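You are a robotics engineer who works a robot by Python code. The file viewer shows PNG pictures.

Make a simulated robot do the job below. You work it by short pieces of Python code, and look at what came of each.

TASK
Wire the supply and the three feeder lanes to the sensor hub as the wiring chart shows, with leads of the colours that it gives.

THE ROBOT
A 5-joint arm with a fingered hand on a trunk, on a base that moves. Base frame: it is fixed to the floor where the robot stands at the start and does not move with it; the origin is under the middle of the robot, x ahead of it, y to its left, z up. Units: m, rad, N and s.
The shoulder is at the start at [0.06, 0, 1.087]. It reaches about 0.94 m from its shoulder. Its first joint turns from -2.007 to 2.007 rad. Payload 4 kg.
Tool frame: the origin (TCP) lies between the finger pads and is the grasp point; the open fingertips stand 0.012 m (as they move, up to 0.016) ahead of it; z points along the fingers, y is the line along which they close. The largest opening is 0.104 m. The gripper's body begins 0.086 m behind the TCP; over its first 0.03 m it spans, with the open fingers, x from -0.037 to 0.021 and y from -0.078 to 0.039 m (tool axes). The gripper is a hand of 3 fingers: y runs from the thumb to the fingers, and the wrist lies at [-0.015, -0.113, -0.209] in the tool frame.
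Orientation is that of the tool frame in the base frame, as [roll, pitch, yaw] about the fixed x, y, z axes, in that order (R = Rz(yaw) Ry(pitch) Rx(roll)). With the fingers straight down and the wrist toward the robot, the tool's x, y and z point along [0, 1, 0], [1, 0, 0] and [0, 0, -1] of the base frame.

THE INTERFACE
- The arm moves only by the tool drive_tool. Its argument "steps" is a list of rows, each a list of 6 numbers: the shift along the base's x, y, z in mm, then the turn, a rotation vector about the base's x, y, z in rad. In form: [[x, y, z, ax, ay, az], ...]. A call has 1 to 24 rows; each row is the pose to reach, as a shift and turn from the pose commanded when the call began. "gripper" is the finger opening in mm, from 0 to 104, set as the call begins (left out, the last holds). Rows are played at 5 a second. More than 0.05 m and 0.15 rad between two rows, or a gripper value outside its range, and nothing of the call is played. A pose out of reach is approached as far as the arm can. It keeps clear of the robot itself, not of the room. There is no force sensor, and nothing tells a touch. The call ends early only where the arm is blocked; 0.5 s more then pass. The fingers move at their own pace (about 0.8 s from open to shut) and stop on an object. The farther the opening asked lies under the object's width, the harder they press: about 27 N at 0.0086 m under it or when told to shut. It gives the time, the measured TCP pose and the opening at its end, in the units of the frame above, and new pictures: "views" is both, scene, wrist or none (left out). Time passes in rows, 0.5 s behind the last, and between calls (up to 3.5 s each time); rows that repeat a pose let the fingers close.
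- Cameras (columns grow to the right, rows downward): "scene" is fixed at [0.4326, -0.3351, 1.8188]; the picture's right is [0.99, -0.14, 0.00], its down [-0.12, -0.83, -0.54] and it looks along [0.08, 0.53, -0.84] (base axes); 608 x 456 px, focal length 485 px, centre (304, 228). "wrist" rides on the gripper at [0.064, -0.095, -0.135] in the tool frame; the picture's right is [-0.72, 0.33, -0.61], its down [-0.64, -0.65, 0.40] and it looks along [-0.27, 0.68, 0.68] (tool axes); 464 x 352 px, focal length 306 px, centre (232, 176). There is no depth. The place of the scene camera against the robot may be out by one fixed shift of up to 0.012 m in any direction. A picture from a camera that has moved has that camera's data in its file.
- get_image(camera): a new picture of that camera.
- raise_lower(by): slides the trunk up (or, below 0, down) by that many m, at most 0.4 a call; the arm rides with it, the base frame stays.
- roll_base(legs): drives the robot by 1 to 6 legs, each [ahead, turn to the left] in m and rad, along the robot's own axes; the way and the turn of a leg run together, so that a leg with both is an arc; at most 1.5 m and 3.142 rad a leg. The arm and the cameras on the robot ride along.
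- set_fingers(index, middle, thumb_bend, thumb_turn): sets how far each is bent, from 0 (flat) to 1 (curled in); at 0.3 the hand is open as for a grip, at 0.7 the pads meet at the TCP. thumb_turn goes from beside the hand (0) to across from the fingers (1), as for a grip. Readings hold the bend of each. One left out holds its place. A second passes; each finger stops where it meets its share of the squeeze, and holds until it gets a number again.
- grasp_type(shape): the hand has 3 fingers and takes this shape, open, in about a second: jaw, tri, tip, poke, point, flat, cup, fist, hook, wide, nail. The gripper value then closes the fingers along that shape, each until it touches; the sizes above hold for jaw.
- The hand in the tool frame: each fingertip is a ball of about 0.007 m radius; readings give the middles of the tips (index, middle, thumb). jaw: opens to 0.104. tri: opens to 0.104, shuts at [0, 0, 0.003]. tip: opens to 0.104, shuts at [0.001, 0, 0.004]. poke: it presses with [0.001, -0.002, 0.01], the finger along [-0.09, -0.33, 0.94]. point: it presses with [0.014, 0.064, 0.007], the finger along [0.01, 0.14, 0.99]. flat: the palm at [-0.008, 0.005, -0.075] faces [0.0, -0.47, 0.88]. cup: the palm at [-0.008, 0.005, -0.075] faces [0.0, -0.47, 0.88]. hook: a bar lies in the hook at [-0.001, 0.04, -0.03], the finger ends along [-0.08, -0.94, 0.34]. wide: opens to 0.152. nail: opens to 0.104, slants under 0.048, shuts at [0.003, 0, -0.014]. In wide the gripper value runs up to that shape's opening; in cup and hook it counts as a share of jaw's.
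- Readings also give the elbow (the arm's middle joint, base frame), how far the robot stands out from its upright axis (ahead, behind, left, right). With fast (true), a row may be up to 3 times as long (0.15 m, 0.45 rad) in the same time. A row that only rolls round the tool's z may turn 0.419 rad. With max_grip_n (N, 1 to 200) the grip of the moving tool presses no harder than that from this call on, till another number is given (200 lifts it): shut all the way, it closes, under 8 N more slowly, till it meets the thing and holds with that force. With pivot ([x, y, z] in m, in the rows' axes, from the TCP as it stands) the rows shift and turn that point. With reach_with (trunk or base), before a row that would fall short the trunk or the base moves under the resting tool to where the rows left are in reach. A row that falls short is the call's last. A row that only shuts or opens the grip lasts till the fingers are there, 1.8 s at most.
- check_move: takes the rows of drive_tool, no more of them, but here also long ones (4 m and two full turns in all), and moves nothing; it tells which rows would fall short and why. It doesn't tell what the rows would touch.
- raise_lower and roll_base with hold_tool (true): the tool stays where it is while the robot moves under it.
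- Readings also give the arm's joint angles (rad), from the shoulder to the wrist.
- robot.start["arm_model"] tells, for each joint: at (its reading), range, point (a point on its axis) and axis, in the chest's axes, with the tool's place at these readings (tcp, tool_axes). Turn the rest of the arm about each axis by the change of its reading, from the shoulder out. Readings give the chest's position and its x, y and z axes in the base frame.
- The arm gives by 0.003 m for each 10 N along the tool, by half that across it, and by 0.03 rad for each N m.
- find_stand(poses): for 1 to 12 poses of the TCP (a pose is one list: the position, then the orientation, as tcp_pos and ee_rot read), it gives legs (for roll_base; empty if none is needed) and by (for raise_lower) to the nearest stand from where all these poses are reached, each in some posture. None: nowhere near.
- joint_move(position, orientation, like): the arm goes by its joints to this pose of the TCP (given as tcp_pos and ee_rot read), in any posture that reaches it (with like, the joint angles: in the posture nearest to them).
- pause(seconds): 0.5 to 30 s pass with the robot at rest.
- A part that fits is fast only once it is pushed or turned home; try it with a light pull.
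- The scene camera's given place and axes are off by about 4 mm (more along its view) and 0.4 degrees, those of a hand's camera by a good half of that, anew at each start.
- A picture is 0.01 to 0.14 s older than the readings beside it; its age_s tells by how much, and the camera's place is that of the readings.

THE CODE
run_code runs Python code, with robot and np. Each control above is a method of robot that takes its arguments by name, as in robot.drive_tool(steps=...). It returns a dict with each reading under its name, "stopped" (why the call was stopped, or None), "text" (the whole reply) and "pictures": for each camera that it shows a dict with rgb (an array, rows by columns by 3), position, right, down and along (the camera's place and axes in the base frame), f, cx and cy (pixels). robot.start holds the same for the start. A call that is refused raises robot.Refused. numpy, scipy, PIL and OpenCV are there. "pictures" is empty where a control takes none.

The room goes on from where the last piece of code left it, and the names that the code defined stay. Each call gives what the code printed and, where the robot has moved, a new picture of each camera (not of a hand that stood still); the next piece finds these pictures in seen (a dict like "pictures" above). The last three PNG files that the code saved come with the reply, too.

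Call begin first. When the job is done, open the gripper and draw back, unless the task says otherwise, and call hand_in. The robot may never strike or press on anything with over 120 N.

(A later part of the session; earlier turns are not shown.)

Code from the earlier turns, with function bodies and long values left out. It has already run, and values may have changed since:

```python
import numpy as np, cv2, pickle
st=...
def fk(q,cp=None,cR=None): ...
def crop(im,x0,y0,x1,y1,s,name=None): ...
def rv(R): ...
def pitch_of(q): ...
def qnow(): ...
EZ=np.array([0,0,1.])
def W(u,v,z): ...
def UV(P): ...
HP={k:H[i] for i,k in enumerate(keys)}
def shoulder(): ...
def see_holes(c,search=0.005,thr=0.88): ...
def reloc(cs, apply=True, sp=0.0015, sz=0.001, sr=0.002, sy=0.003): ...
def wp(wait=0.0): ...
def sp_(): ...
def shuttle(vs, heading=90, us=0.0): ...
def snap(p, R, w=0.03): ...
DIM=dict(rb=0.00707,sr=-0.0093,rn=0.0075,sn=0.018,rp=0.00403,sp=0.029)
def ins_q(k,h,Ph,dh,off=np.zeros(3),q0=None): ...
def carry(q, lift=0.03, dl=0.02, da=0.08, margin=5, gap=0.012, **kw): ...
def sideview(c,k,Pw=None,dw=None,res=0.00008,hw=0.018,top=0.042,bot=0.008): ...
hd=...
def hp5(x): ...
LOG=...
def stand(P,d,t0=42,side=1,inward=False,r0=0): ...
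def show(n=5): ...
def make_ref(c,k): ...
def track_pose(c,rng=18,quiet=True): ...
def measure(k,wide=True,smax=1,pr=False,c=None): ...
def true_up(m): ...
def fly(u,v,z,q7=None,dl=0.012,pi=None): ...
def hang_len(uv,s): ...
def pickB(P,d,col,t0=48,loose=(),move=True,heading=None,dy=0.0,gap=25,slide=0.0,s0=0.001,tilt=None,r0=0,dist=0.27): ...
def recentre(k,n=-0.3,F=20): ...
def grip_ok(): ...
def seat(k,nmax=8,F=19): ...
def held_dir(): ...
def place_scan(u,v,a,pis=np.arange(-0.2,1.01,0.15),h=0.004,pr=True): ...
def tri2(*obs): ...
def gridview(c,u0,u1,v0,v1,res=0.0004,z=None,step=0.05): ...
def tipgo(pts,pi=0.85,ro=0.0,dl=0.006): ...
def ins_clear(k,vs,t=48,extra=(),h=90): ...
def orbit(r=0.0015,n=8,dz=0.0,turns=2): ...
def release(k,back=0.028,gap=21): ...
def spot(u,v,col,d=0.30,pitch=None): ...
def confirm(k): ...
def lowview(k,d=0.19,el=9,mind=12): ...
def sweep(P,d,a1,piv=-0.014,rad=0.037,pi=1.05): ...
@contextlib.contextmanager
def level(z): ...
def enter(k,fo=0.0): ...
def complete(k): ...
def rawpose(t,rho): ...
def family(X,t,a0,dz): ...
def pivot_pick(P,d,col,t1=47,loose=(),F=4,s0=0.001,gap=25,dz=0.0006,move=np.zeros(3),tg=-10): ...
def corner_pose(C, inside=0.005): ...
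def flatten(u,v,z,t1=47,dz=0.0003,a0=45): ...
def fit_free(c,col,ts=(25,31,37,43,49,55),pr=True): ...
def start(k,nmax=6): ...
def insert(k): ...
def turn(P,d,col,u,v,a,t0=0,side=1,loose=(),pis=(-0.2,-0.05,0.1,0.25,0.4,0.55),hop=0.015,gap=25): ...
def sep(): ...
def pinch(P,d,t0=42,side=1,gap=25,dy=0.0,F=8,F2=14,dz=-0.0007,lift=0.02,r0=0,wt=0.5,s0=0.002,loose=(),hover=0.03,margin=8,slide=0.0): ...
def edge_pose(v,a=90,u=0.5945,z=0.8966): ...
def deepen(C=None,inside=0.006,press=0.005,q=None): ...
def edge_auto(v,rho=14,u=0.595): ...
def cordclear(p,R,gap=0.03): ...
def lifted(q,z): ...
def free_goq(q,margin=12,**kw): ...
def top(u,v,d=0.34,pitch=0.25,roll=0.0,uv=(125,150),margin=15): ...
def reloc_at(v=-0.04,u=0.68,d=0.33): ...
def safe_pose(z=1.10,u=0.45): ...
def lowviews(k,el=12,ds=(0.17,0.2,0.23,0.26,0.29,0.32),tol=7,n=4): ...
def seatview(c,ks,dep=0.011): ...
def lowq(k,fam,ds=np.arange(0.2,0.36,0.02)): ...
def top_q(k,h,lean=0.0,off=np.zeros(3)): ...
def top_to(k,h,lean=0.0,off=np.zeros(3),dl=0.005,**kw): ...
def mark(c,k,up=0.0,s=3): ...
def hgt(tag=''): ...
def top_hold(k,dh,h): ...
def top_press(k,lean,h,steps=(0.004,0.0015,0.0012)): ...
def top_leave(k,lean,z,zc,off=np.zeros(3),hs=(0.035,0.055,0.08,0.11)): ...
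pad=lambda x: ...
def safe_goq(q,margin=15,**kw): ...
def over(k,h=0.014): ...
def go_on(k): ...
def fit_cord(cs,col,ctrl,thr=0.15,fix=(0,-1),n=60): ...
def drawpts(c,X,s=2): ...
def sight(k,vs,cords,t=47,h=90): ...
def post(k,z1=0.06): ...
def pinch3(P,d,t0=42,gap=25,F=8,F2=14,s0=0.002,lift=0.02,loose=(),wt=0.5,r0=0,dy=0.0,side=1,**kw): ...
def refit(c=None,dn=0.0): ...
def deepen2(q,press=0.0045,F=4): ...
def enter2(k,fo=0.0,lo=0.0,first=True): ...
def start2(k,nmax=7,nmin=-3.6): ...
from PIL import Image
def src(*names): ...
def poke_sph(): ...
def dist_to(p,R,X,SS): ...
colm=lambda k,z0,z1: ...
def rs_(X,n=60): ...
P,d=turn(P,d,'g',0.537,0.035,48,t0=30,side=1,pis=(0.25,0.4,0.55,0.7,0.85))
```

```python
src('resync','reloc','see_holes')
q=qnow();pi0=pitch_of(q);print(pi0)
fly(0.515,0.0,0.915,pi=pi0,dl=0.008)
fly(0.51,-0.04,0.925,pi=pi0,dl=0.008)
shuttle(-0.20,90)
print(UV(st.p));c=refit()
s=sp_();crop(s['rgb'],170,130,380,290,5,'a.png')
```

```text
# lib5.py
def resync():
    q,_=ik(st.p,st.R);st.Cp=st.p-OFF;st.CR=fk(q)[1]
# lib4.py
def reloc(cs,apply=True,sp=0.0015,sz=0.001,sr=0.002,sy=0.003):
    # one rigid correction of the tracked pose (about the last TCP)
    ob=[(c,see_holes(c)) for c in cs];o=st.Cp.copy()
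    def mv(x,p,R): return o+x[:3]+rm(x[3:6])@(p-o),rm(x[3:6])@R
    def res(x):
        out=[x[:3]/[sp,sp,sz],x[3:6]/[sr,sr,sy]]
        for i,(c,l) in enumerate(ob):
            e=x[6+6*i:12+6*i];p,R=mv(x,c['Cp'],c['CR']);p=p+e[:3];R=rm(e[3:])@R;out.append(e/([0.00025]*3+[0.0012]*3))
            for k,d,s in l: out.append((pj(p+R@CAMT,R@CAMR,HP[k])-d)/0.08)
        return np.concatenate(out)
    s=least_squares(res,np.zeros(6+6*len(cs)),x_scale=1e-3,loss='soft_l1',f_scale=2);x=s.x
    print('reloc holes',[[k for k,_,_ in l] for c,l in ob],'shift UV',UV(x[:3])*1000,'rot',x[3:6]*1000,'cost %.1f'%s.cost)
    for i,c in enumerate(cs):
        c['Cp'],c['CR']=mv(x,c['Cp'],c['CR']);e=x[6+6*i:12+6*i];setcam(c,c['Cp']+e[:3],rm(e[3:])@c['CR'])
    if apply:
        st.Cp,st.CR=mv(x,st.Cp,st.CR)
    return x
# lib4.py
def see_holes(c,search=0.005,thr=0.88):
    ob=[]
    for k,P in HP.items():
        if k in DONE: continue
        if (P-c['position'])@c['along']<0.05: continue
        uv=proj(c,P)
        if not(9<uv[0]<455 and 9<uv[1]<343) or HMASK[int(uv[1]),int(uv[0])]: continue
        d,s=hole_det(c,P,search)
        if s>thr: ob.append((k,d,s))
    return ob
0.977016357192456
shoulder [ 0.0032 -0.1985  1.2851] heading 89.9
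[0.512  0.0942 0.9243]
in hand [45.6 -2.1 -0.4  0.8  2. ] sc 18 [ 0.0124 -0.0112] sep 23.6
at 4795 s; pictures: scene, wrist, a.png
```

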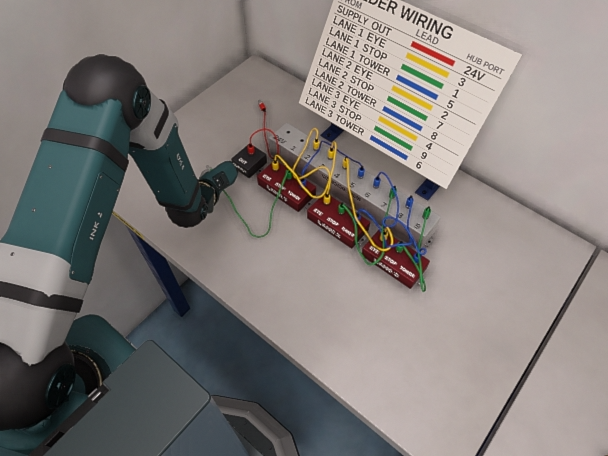

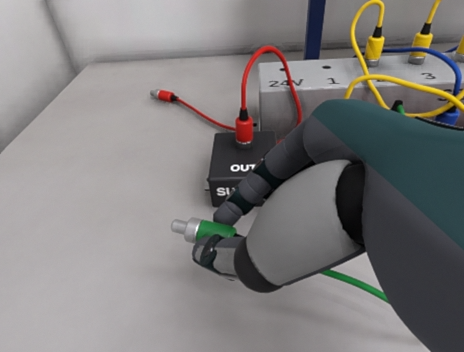

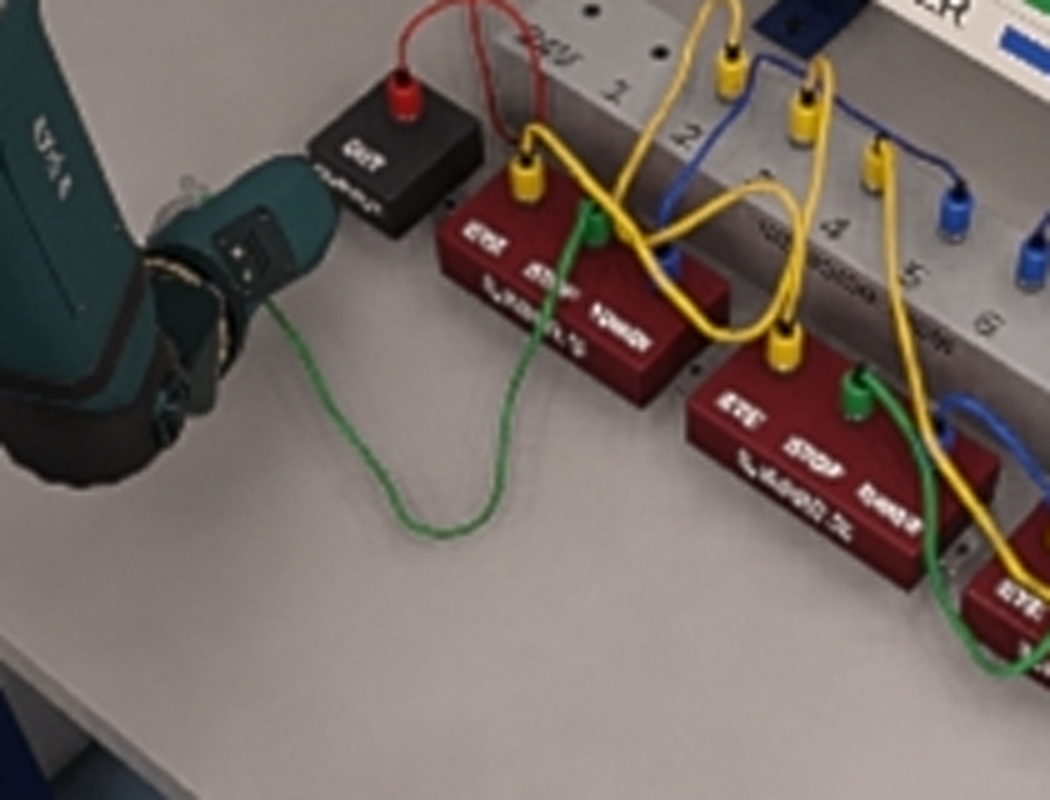

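```python
fly(0.51,-0.02,0.925,pi=pi0,dl=0.01)
shuttle(-0.08,90)
fly(0.51,-0.02,0.925,pi=pi0,dl=0.01)
shuttle(0.04,90)
print(UV(st.p));fly(0.52,0.045,0.945,pi=pi0,dl=0.01);c=wp(0.5);refit(c)
print([ (k_,s_) for k_,_,s_ in see_holes(c)])
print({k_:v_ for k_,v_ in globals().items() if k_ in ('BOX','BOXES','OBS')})
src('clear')
Image.fromarray(drawpts(c,np.array([W(0.591,0.054,0.8966),W(0.591,0.115,0.8966),W(0.591,0.054,0.86),HP['H0'],HP['H1'],HP['S'],W(0.591,0.026,0.8966)]),3)).save('a.png')
```

```text
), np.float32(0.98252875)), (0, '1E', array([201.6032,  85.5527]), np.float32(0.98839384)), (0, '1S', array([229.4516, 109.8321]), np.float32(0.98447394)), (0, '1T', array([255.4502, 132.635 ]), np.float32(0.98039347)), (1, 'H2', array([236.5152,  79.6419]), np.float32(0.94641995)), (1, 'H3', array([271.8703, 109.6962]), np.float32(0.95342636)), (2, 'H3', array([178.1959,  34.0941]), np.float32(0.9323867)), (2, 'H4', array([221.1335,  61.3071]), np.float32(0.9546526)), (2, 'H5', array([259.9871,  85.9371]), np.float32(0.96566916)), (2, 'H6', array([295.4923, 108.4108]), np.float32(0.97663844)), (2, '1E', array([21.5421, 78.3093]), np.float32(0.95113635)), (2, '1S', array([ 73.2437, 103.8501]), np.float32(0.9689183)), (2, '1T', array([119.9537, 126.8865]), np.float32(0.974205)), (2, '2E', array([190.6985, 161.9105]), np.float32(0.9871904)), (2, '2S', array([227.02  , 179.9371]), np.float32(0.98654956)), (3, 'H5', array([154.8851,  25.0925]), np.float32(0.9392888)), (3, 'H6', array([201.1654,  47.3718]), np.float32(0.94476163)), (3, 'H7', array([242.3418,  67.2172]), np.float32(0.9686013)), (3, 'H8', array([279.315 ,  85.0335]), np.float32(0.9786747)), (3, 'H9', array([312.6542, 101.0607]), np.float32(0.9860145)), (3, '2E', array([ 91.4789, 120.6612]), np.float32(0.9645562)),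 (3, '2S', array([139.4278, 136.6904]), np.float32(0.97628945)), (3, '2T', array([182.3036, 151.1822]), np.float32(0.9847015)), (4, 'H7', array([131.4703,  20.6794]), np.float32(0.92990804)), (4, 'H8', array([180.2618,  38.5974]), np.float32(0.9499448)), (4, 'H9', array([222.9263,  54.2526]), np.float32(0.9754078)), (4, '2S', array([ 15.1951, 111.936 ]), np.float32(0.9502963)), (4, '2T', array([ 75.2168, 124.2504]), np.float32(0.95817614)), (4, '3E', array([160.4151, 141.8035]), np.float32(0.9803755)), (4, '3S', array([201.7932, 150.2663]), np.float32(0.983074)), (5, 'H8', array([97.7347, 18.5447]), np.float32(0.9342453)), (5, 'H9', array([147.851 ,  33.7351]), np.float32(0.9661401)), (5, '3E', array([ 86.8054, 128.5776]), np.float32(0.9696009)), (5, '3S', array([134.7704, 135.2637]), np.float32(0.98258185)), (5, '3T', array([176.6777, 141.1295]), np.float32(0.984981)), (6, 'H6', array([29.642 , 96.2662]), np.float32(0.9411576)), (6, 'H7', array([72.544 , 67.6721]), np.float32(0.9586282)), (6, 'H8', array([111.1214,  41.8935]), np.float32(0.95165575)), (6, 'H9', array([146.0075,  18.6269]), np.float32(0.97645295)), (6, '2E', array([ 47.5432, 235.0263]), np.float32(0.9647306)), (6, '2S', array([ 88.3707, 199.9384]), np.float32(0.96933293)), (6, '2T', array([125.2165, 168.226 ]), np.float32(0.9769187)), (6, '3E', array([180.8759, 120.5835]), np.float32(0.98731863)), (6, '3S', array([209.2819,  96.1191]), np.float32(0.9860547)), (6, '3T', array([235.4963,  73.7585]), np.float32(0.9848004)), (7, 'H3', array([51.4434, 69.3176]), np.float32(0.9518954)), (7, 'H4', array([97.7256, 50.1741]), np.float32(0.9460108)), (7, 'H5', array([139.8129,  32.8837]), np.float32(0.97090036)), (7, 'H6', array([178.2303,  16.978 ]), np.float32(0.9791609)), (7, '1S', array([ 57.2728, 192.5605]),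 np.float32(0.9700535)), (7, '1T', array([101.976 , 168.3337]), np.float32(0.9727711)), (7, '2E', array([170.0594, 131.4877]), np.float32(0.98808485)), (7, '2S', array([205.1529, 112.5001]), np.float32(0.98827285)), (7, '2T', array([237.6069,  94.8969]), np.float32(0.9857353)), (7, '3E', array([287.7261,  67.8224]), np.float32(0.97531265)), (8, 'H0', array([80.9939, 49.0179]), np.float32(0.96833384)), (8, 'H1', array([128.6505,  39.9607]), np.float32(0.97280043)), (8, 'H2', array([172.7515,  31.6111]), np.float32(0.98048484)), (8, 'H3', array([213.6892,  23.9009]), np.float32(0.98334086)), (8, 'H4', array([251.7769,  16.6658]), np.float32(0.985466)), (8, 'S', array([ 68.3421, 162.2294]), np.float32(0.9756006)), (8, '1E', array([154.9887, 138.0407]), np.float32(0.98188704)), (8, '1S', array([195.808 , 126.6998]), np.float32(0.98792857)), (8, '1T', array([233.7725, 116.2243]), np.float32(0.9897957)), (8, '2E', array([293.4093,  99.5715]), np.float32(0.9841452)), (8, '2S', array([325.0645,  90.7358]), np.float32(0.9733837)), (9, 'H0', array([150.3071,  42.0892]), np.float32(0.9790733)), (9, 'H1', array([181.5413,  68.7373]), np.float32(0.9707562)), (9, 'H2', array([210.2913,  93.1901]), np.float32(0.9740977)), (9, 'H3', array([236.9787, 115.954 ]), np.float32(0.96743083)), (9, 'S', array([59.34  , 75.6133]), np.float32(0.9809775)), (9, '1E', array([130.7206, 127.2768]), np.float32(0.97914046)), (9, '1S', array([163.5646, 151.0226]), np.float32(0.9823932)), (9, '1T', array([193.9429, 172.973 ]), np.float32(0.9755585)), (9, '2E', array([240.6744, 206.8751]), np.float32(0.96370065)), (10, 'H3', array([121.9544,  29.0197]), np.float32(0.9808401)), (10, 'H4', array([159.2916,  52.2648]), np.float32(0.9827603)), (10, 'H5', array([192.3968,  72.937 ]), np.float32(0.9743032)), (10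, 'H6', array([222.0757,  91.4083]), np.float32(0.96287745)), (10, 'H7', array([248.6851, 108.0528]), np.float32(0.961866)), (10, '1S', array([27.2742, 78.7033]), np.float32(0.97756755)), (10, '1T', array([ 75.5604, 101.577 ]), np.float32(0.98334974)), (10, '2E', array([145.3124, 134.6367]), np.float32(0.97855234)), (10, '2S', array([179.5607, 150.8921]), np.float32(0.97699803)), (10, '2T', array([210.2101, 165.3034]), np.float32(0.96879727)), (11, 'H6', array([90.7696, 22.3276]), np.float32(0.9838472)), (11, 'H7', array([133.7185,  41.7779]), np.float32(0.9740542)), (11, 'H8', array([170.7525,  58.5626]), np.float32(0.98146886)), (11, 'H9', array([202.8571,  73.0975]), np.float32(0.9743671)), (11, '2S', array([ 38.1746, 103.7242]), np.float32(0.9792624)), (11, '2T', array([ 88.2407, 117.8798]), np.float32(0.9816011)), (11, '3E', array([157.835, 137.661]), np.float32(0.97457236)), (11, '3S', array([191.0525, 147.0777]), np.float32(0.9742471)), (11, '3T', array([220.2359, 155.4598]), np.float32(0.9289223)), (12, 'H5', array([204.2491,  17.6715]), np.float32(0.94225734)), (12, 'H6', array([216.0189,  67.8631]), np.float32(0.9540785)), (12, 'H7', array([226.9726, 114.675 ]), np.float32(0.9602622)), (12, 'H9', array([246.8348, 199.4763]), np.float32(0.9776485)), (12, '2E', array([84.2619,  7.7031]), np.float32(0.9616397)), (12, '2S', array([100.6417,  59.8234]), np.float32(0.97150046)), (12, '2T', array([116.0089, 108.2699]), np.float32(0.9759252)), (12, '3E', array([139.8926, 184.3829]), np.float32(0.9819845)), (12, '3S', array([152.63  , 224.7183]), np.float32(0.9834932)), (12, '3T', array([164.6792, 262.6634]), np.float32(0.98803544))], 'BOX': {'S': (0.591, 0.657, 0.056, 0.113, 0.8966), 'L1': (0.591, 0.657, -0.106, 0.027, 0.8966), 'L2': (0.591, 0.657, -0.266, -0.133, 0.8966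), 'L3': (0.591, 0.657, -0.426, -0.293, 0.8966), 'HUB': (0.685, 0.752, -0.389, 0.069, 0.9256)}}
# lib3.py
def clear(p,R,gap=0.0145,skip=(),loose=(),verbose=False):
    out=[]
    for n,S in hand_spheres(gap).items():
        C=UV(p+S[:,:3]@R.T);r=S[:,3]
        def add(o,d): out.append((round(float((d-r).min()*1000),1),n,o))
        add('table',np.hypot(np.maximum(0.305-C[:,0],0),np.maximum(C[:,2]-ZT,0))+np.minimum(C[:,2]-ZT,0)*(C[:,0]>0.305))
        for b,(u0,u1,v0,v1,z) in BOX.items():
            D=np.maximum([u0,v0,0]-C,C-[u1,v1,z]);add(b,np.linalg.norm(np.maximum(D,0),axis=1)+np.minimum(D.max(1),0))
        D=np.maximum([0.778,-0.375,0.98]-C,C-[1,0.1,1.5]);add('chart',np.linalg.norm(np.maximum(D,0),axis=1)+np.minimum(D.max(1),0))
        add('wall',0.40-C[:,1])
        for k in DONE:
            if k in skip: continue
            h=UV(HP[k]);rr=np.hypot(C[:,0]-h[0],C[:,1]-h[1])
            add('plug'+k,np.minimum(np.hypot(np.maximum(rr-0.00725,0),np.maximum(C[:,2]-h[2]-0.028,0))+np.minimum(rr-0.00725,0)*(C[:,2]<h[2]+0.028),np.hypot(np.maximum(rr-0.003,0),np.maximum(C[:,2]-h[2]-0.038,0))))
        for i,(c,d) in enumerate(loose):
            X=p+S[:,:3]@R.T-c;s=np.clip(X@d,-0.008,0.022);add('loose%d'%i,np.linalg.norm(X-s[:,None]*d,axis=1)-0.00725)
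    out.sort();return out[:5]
at 4806 s; pictures: scene, wrist, a.png
```

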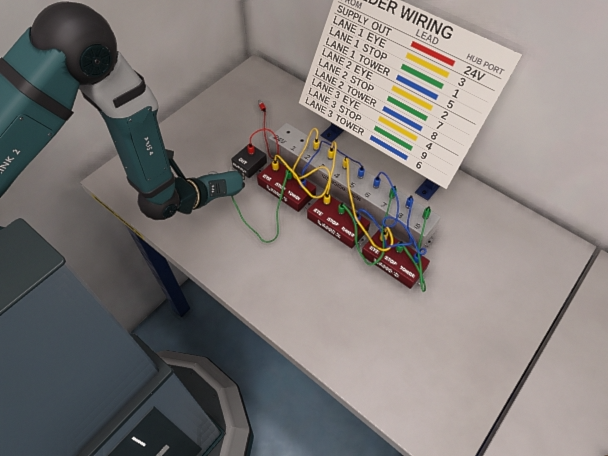

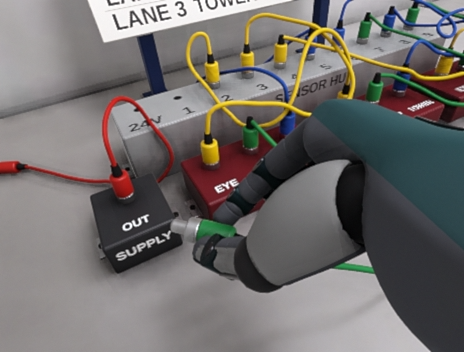

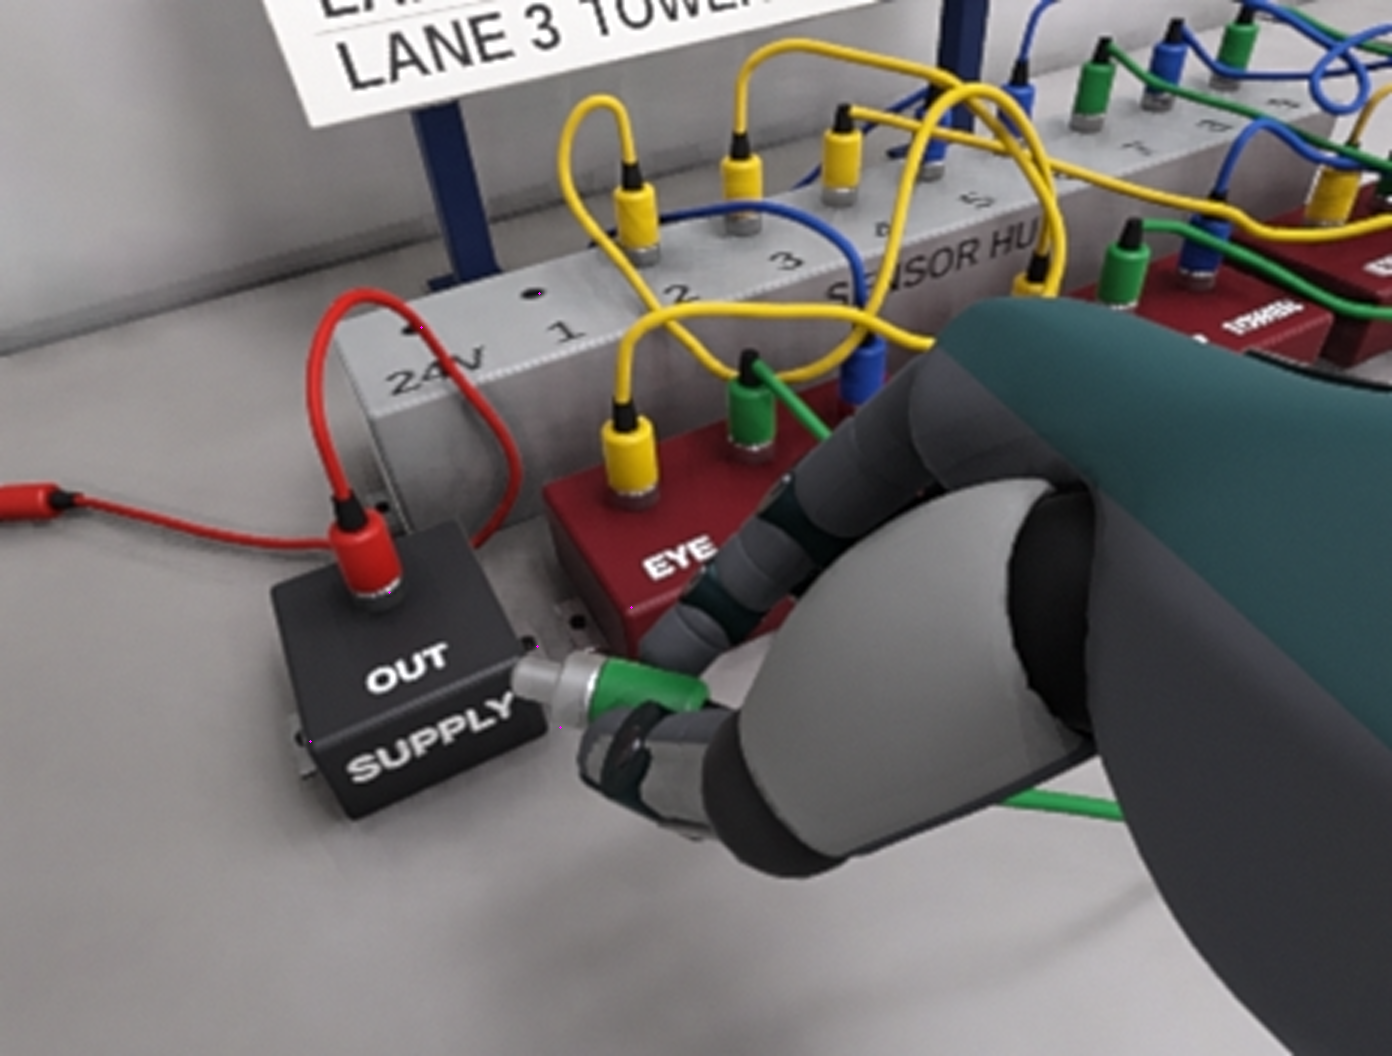

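```python
fly(0.545,0.015,0.975,pi=pi0,dl=0.01);ca=wp(0.5)
fly(0.55,0.03,0.995,pi=pi0,dl=0.01);cb=wp(0.5)
print(UV(shoulder()),[[ (k_,round(float(s_),2)) for k_,_,s_ in see_holes(c_)] for c_ in (ca,cb)])
x=reloc([ca,cb]);refit(cb)
qc=corner_pose(np.array([0.5915,0.055,0.8966]),0.006);print(qc,pitch_of(qc))
Image.fromarray(drawpts(cb,np.array([W(0.591,0.056,0.8966),W(0.591,0.113,0.8966),W(0.591,0.056,0.86),W(0.657,0.056,0.8966),HP['H0'],HP['H1'],HP['S'],W(0.591,0.027,0.8966)]),4)[400:1300,200:1100]).save('a.png')
```

```text
[0.0013 0.0388 1.2865] [[('H0', 0.94), ('H1', 0.98)], [('H0', 0.96), ('H1', 0.98)]]
reloc holes [['H0', 'H1'], ['H0', 'H1']] shift UV [ 1.2532 -1.9597 -0.2262] rot [ 0.7313  0.7441 -3.2391] cost 5.0
in hand [43.4 -1.4 -0.3 -0.4  1.9] sc 30 [ 0.0131 -0.0115] sep 24.6
dir 46 rho -0.3 tips from corner (mm) [[11.8, -4.0, 7.5], [-5.0, 13.9, 10.9]] [(2.7, 'tips', 'S'), (13.6, 'fing', 'L1'), (16.7, 'mid', 'L1')]
[ 1.6017  1.1306  1.8905 -0.8269  1.0082] 0.947459042554884
at 4810 s; pictures: scene, wrist, a.png
```

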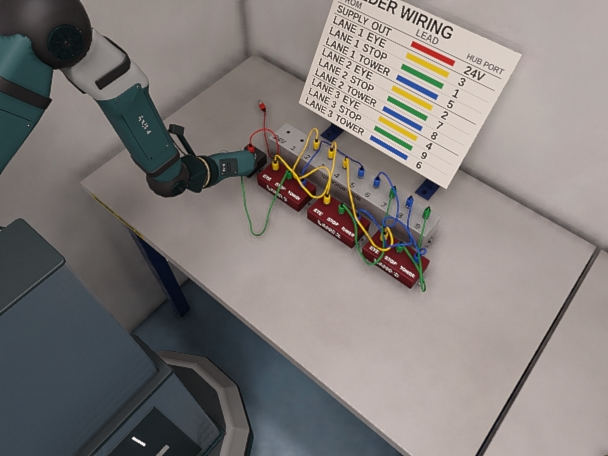

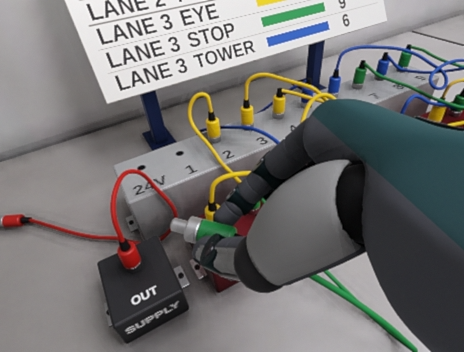

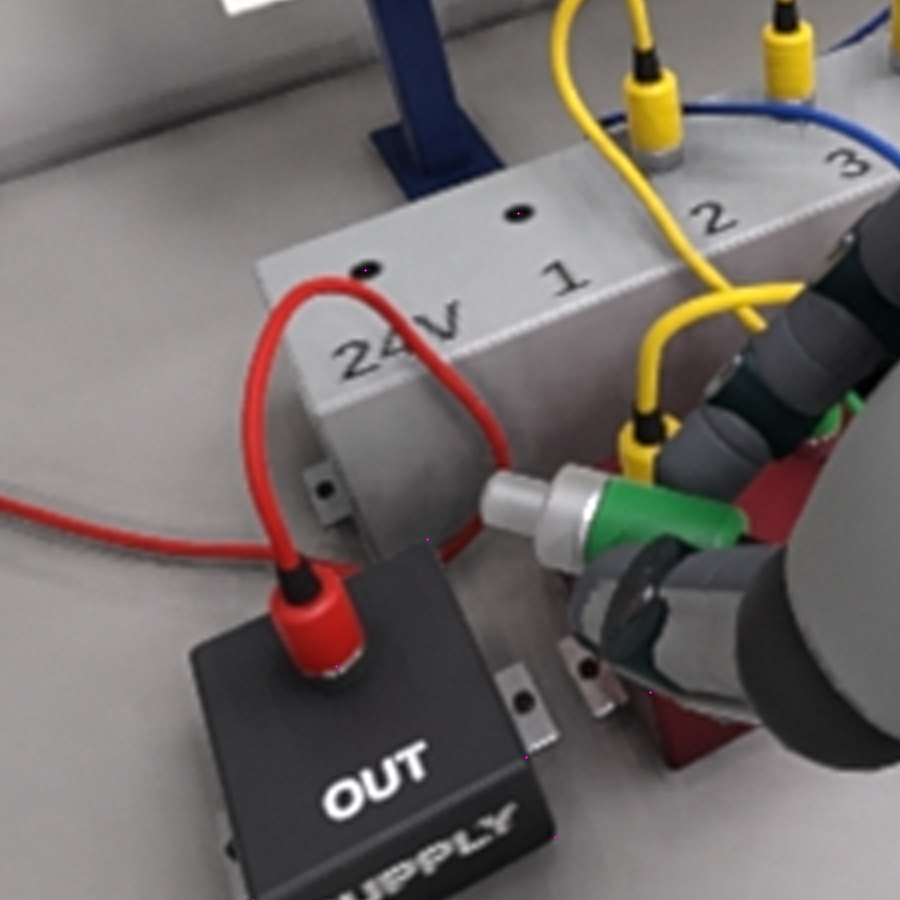

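```python
fly(0.56,0.04,0.93,pi=pi0,dl=0.01);refit()
qc=corner_pose(np.array([0.5915,0.0548,0.8966]),0.006);p,R=fk(qc)
carry(snap(p+0.012*EZ,R)[0],lift=0,dl=0.008,margin=3);c=refit();print(UV(st.p))
deepen2(qc)
```

```text
in hand [44.3 -1.4 -0.2 -0.7  2. ] sc 29 [ 0.0131 -0.0115] sep 24.6
dir 46 rho -0.3 tips from corner (mm) [[11.3, -4.4, 8.0], [-5.0, 14.0, 10.9]] [(2.8, 'tips', 'S'), (13.3, 'fing', 'L1'), (16.1, 'mid', 'L1')]
in hand [43.7 -1.4 -0.3 -0.6  1.9] sc 32 [ 0.0131 -0.0115] sep 24.6
[0.5926 0.0588 0.9186]
touch 0.3891758399294787
eased sep 24.4
held 0.38968347642676093 25.3
in hand [44.4  1.6 -0.2 -2.1  1.7] sc 34 [ 0.013  -0.0125] sep 25.5
at 4822 s; pictures: scene, wrist, a.png
```

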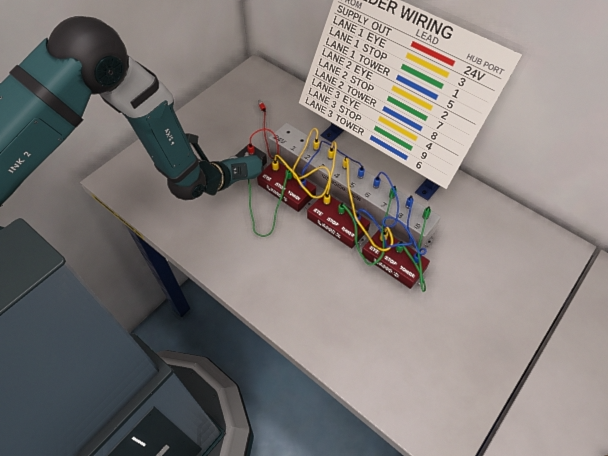

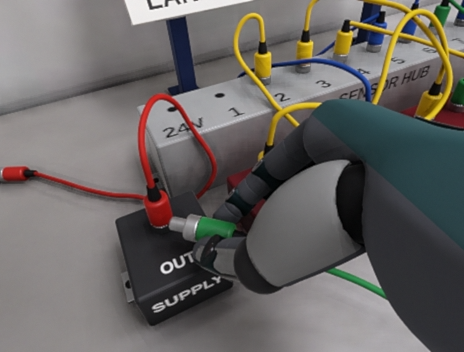

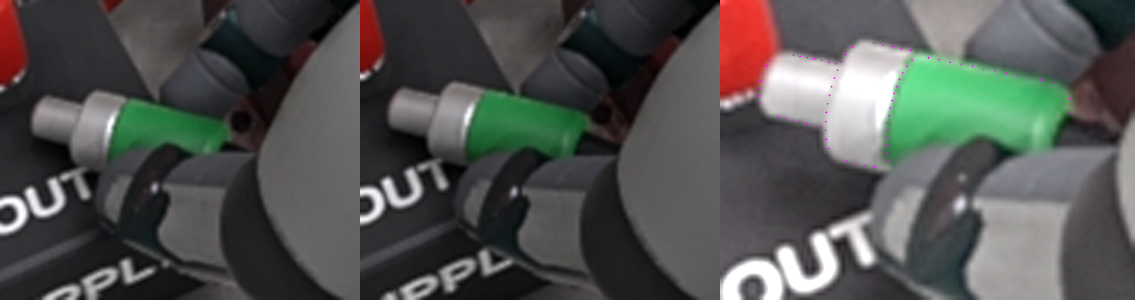

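```python
k='H1'
fly(0.565,0.04,0.935,pi=pitch_of(qnow()),dl=0.008)
qi=ins_q(k,0.05,hd.P,hd.d);print(qi,pitch_of(qi),UV(fk(qi)[0]))
fly(0.555,0.02,1.0,pi=pitch_of(qi),dl=0.012)
fly(0.56,0.01,1.03,q7=0.0,pi=pitch_of(qi),dl=0.012);s1=sp_()
fly(0.58,0.0,1.045,q7=qi[4],pi=pitch_of(qi),dl=0.012);c=refit(wp(0.5));s=sp_()
Image.fromarray(np.hstack([crop(x_['rgb'],190,90,370,270,4) for x_ in (s1,s)])).save('a.png')
```

```text
[ 1.5986  1.0329  1.4953 -0.3922 -1.009 ] 1.0056975288361776 [ 0.7276 -0.0031  1.0073]
in hand [41.6  0.9 -0.7  0.1  2. ] sc 23 [ 0.013  -0.0115] sep 24.5
at 4832 s; pictures: scene, wrist, a.png
```

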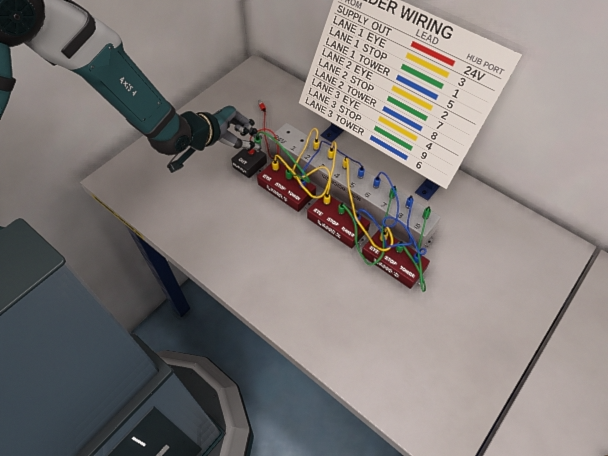

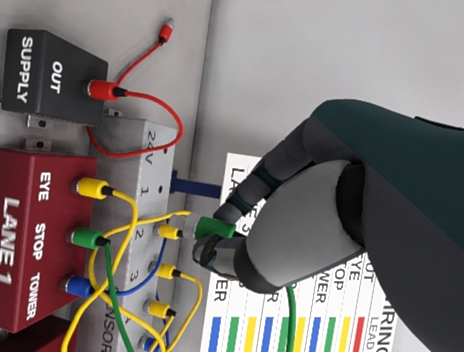

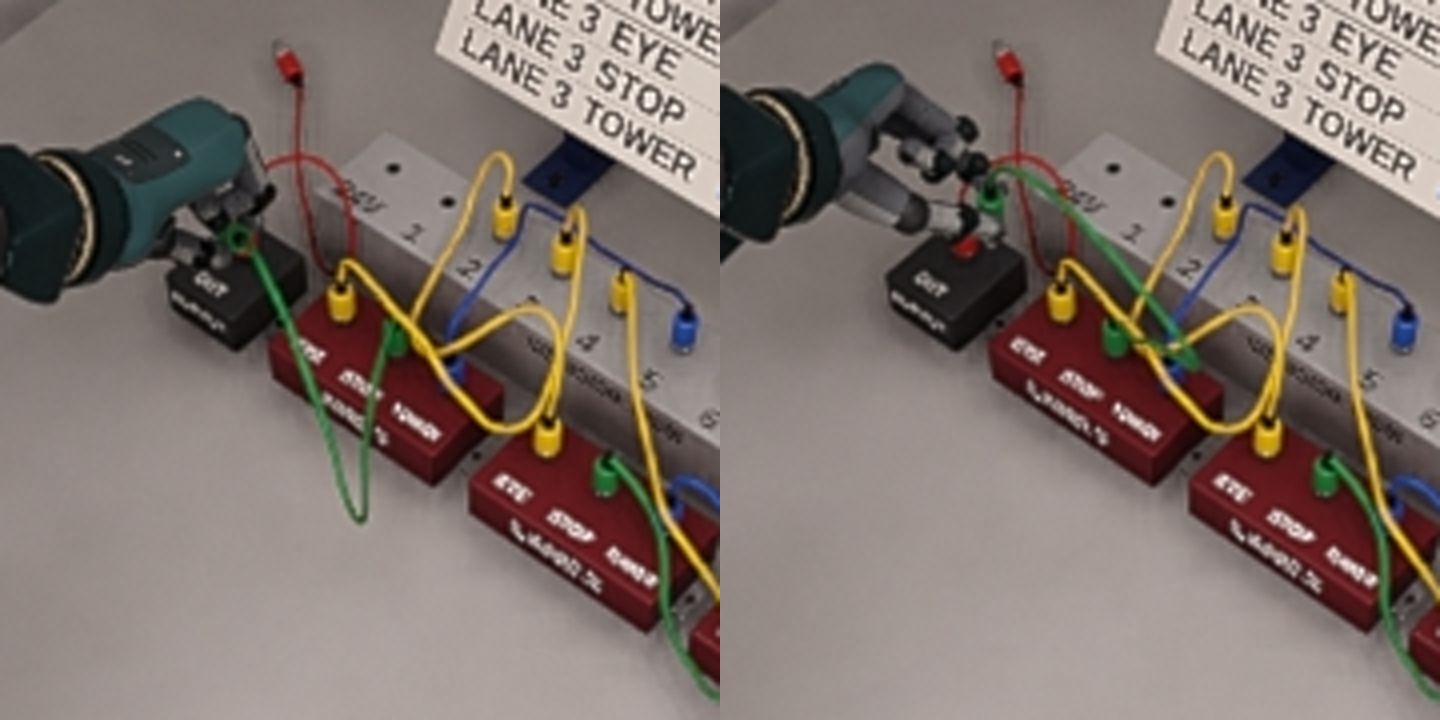

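```python
qi=ins_q(k,0.05,hd.P,hd.d);u,v,z=UV(fk(qi)[0])
fly(0.66,0.0,1.045,q7=qi[4],pi=pitch_of(qi),dl=0.012)
fly(u,v,1.035,q7=qi[4],pi=pitch_of(qi),dl=0.012);c=refit(wp(0.5))
qi=ins_q(k,0.05,hd.P,hd.d);fly(u,v,0.995,q7=qi[4],pi=pitch_of(qi),dl=0.008)
m=over(k)
s=sp_();crop(s['rgb'],220,90,400,270,5,'b.png')
```

```text
in hand [41.7  0.2 -1.   3.2  1.8] sc 17 [ 0.0118 -0.0119] sep 23.7
holes [('H0', [-1.5, -0.0]), ('H1', [-0.8, 0.0])] dUV [-0.   0.1  0.8] rot [ 2.1  1.9 -1.6]
x [42.5  0.9 -0.7  3.3  1.6] sc 17 nh 2| fwd -0.3 left 0.2 up 14.99 | lean 0.7 -0.2 | held 0.8
sep 23.7 0.3499999999999995
at 4839 s; pictures: scene, wrist, a.png, b.png
```

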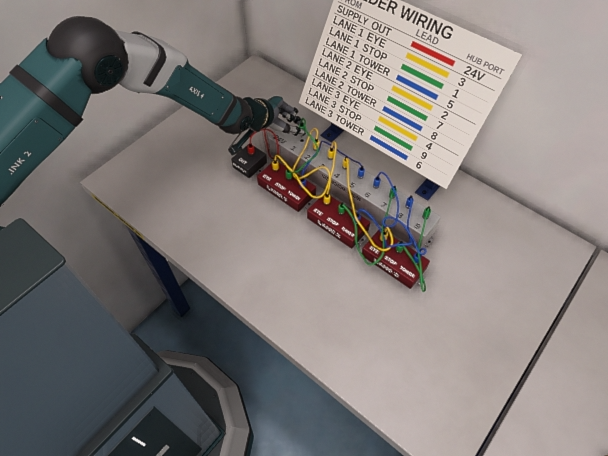

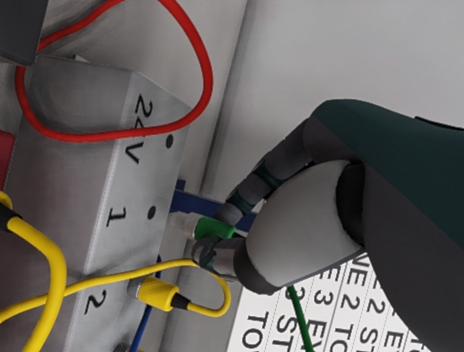

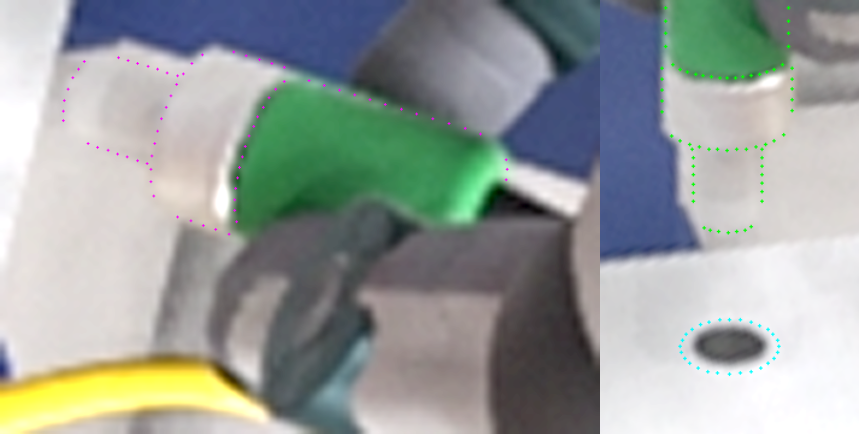

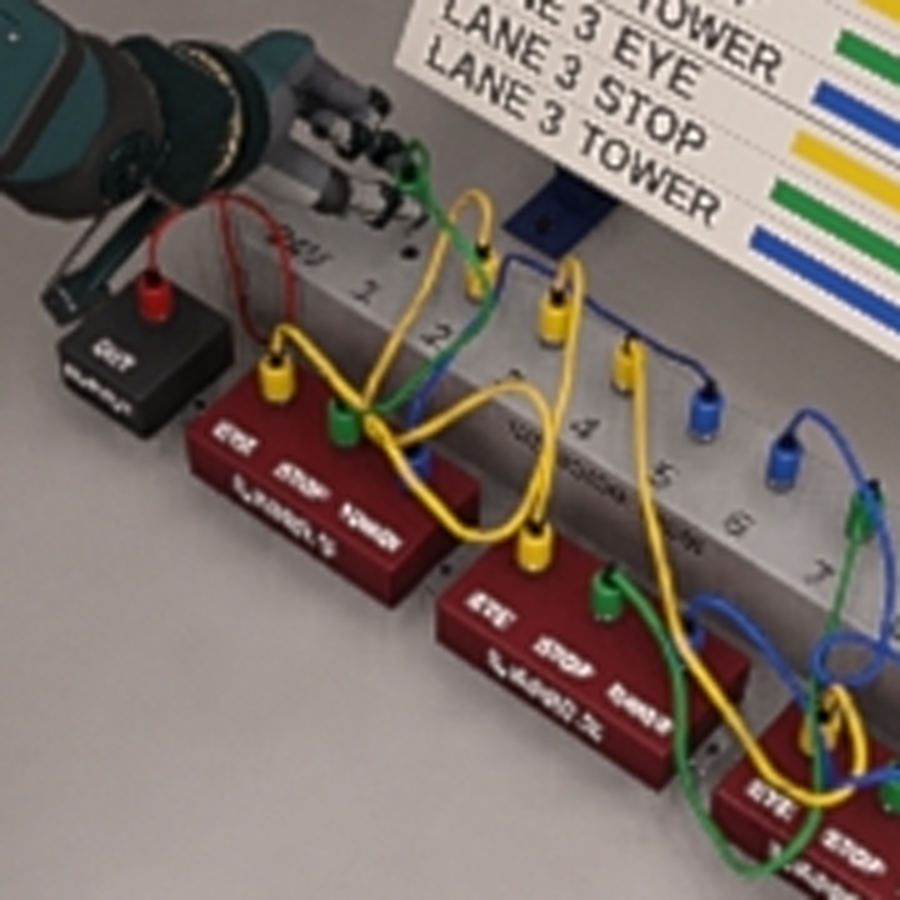

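```python
m=enter2(k)
```

```text
x [42.2  1.1 -0.8  2.1  1.6] sc 20 nh 2| fwd -1.2 left -1.3 up 4.09 | lean -1.0 -0.7 | held 0.9
x [42.   1.1 -0.8  2.3  1.6] sc 22 nh 2| fwd -1.6 left -0.9 up 2.26 | lean -1.2 -0.3 | held 1.0
x [42.   1.1 -0.8  2.7  1.5] sc 23 nh 1| fwd 1.6 left -0.3 up 0.43 | lean -0.8 -0.3 | held -0.4
x [42.1  1.1 -0.8  2.6  1.6] sc 23 nh 1| fwd 0.4 left -0.8 up 1.31 | lean -0.7 -0.4 | held -0.6
x [42.8  1.2 -0.2  0.9  1.7] sc 18 nh 21| fwd -0.2 left -0.9 up 1.23 | lean -1.2 -2.3 | held -0.3
x [42.8  1.1 -0.1  1.   1.7] sc 18 nh 21| fwd -0.1 left -0.3 up 0.06 | lean -1.2 -2.1 | held -0.6
x [42.8  1.1 -0.1  1.   1.7] sc 19 nh 21| fwd 0.2 left -0.3 up 0.06 | lean -1.2 -2.2 | held 0.3
x [42.8  1.1  0.1 -0.3  1.7] sc 18 nh 21| fwd -0.2 left -1.0 up -1.11 | lean -1.9 -3.2 | held -0.2
x [42.9  1.1  0.2 -1.6  1.8] sc 17 nh 21| fwd -1.3 left -1.0 up -1.49 | lean -2.4 -4.3 | held 0.1
true up -1.69 load 0.5 gap 0.0117
at 4846 s; pictures: scene, wrist, a.png
```

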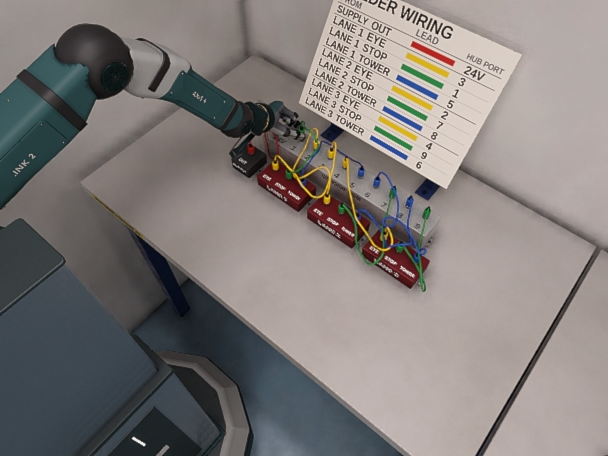

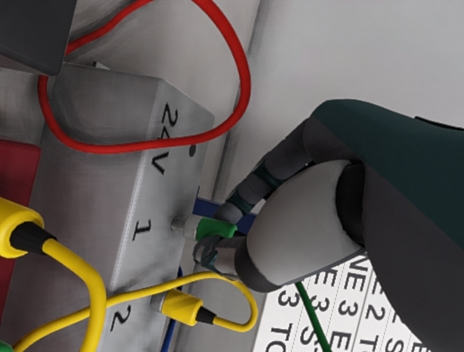

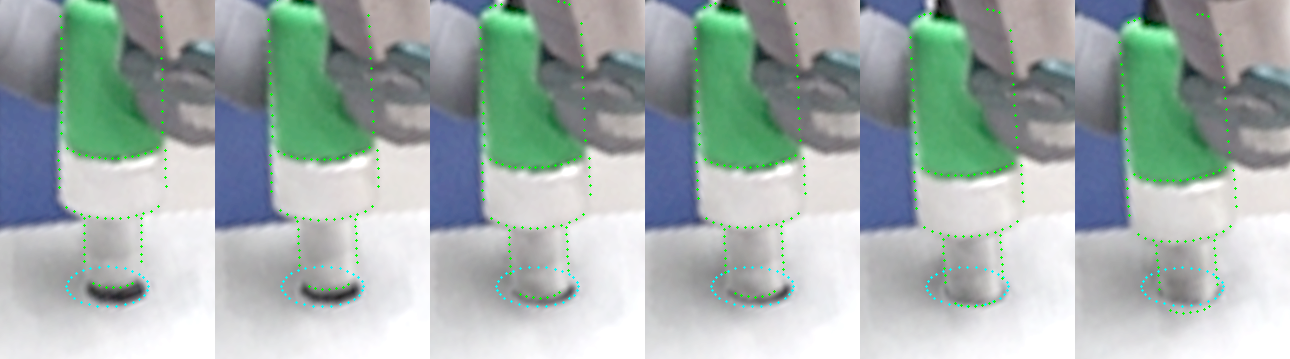

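```python
L=LOG[-10:]
for m_ in L: print(m_['c']['nh'],np.round(UV(m_['c']['Tp']-m_['c']['Cp'])*1e3,2),np.round(rv(m_['c']['TR']@m_['c']['CR'].T)*1e3,1),np.round(m_['e']*1e3,1))
Image.fromarray(np.hstack([m_['im'] for m_ in L[:6]])).save('a.png')
```

```text
2 [-0.03  0.07  0.75] [ 2.1  1.9 -1.6] [-0.4  0.1 15. ]
2 [-0.68 -0.76  0.86] [ 1.7  2.2 -1.6] [-0.4 -1.7  4.1]
2 [-2.06 -1.26  0.98] [ 2.4  4.  -2.4] [-1.  -1.6  2.3]
1 [-0.43 -1.66 -0.39] [-0.9 -0.5  0. ] [1.5 0.6 0.4]
1 [-0.55 -2.33 -0.56] [-1.3 -0.7 -0. ] [ 0.7 -0.5  1.3]
21 [-0.58 -2.07 -0.31] [-2.5  0.3 -0.5] [ 0.3 -0.8  1.2]
21 [-0.71 -2.02 -0.64] [-1.4  4.3  5.2] [ 0.1 -0.3  0.1]
21 [-0.45 -2.01  0.27] [-2.5  1.6  0.6] [ 0.3 -0.2  0.1]
21 [-0.49 -2.14 -0.23] [-3.2  3.4  0.7] [ 0.3 -1.  -1.1]
21 [-1.23 -1.44  0.11] [-1.3  2.4  3.1] [-0.7 -1.5 -1.5]
at 4846 s; pictures: a.png
```

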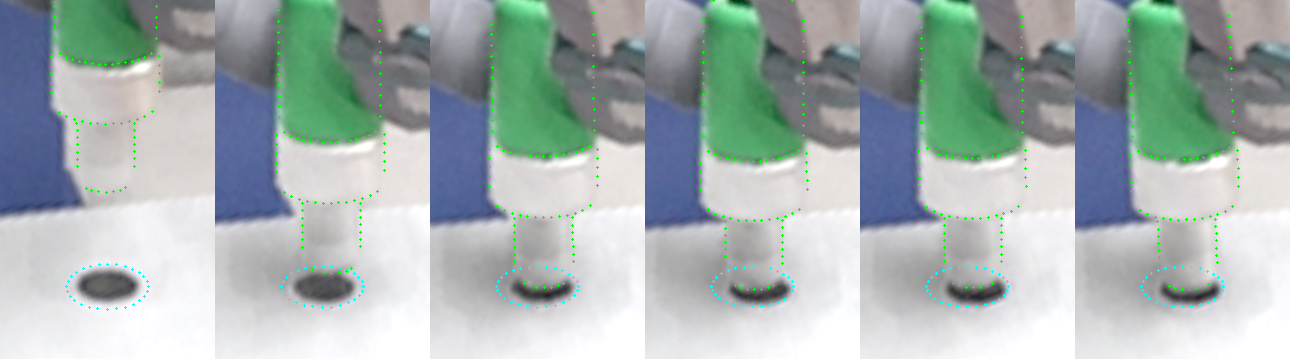

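```python
print(make_ref(L[1]['c'],k))
ims=[]
for m_ in L[5:]:
    c_=dict(m_['c']);x_=track_pose(c_);P_,d_=hp5(m_['x']);Pw=c_['Tp']+c_['TR']@P_;dw=c_['TR']@d_;e=Pw+DIM['sp']*dw-HP[k]
    print(c_['nh'],np.round(UV(x_[:3])*1e3,2),'fwd %.1f left %.1f up %.1f'%(e@m_['f']*1e3,e@m_['l']*1e3,e[2]*1e3));ims.append(sideview(c_,k,Pw,dw,res=0.00014,hw=0.015,top=0.04,bot=0.01))
m=measure(k,True,0.022);print(true_up(m),hd.b0,hd.bias);ims.append(m['im']);hd.ims=ims;show(6)
```

```text
18
18 [-1.41 -1.11  0.56] fwd -1.2 left 0.1 up 2.1
18 [-1.44 -1.19  0.2 ] fwd -0.9 left 0.4 up 0.9
18 [-1.38 -1.05  1.17] fwd -0.9 left 0.6 up 1.0
18 [-1.26 -1.19  0.61] fwd -1.1 left -0.1 up -0.3
18 [-2.   -0.54  0.97] fwd -2.2 left -0.1 up -0.6
x [43.   1.   0.2 -1.   1.8] sc 16 nh 18| fwd -2.0 left 0.1 up -0.68 | lean -1.9 -3.5 | held 1.0
-0.0011717707735778877 -0.0004358077755786116 [-0.0012 -0.0016  0.001 ]
at 4846 s; pictures: a.png
```

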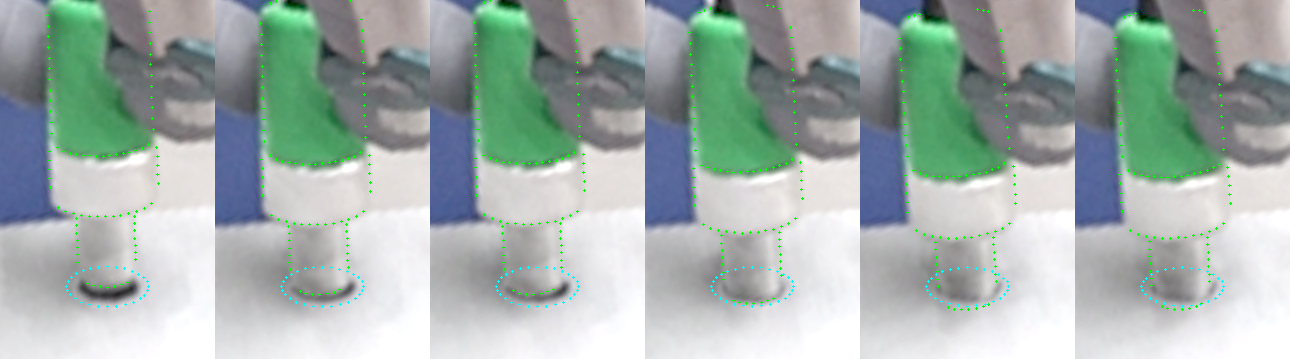

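```python
hd.b0+=0.00085
ok=start2(k,nmax=4);print(ok)
```

```text
x [42.6  1.4  0.  -0.1  1.8] sc 17 nh 17| fwd -1.9 left 0.2 up -1.46 | lean -1.7 0.6 | held 1.3
   true up -1.94 load 0.9 sep 22.8 [0.0015 0.0016]
x [42.9  1.5  0.   0.1  1.8] sc 17 nh 17| fwd -1.7 left 0.5 up -2.50 | lean -1.6 0.1 | held 1.2
   true up -2.92 load 0.7 sep 22.8 [0.0015 0.0016]
x [42.9  1.5  0.   0.2  1.8] sc 17 nh 17| fwd -1.4 left 0.6 up -2.63 | lean -1.3 0.2 | held 2.0
   true up -2.99 load 1.6 sep 22.8 [0.0015 0.0016]
x [42.6  1.5 -0.1 -0.8  1.8] sc 17 nh 17| fwd -1.9 left 0.3 up -4.22 | lean -2.2 -0.9 | held 0.7
   true up -4.66 load 0.3 sep 23.7 [0.0001 0.0016]
True
at 4856 s; pictures: scene, wrist, a.png
```

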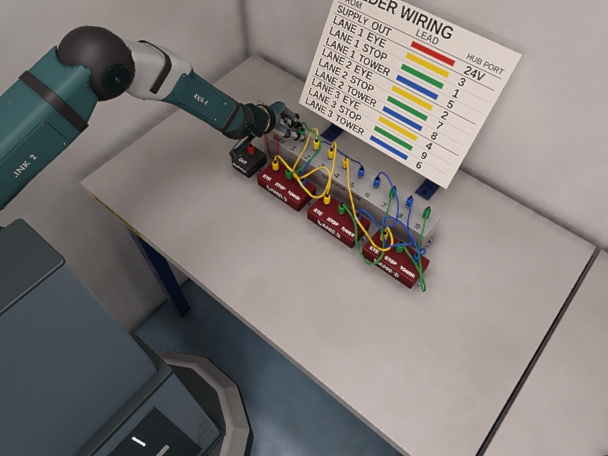

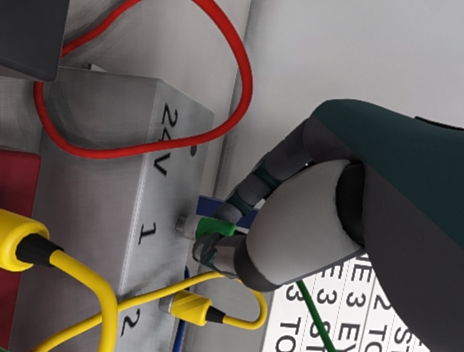

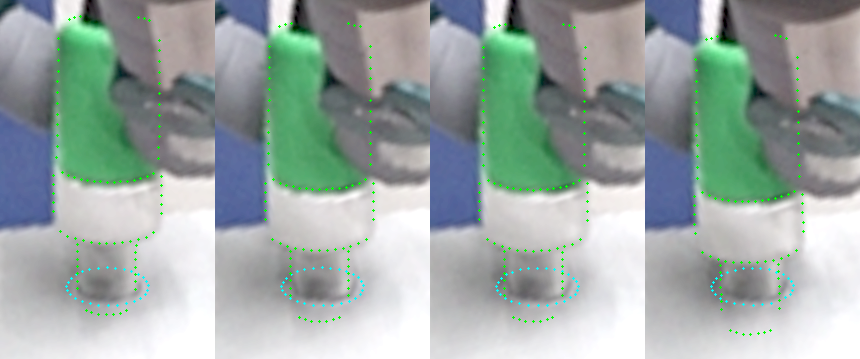

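```python
ok=seat(k);print('seat',ok, true_up(hd.m), hd.x, hd.sc)
show(5)
```

```text
x [42.5 -0.2 -1.5 -2.1  1.6] sc 2 nh 13| fwd -3.9 left 1.0 up -10.61 | lean -3.2 -1.0 | held 0.4
   true up -11.68 load 0.0 nh 13
plug lost from view
seat False -0.011679297244521825 [42.5498 -0.2311 -1.4617 -2.0952  1.5595] 1.7751588039668813
at 4862 s; pictures: scene, wrist, a.png
```

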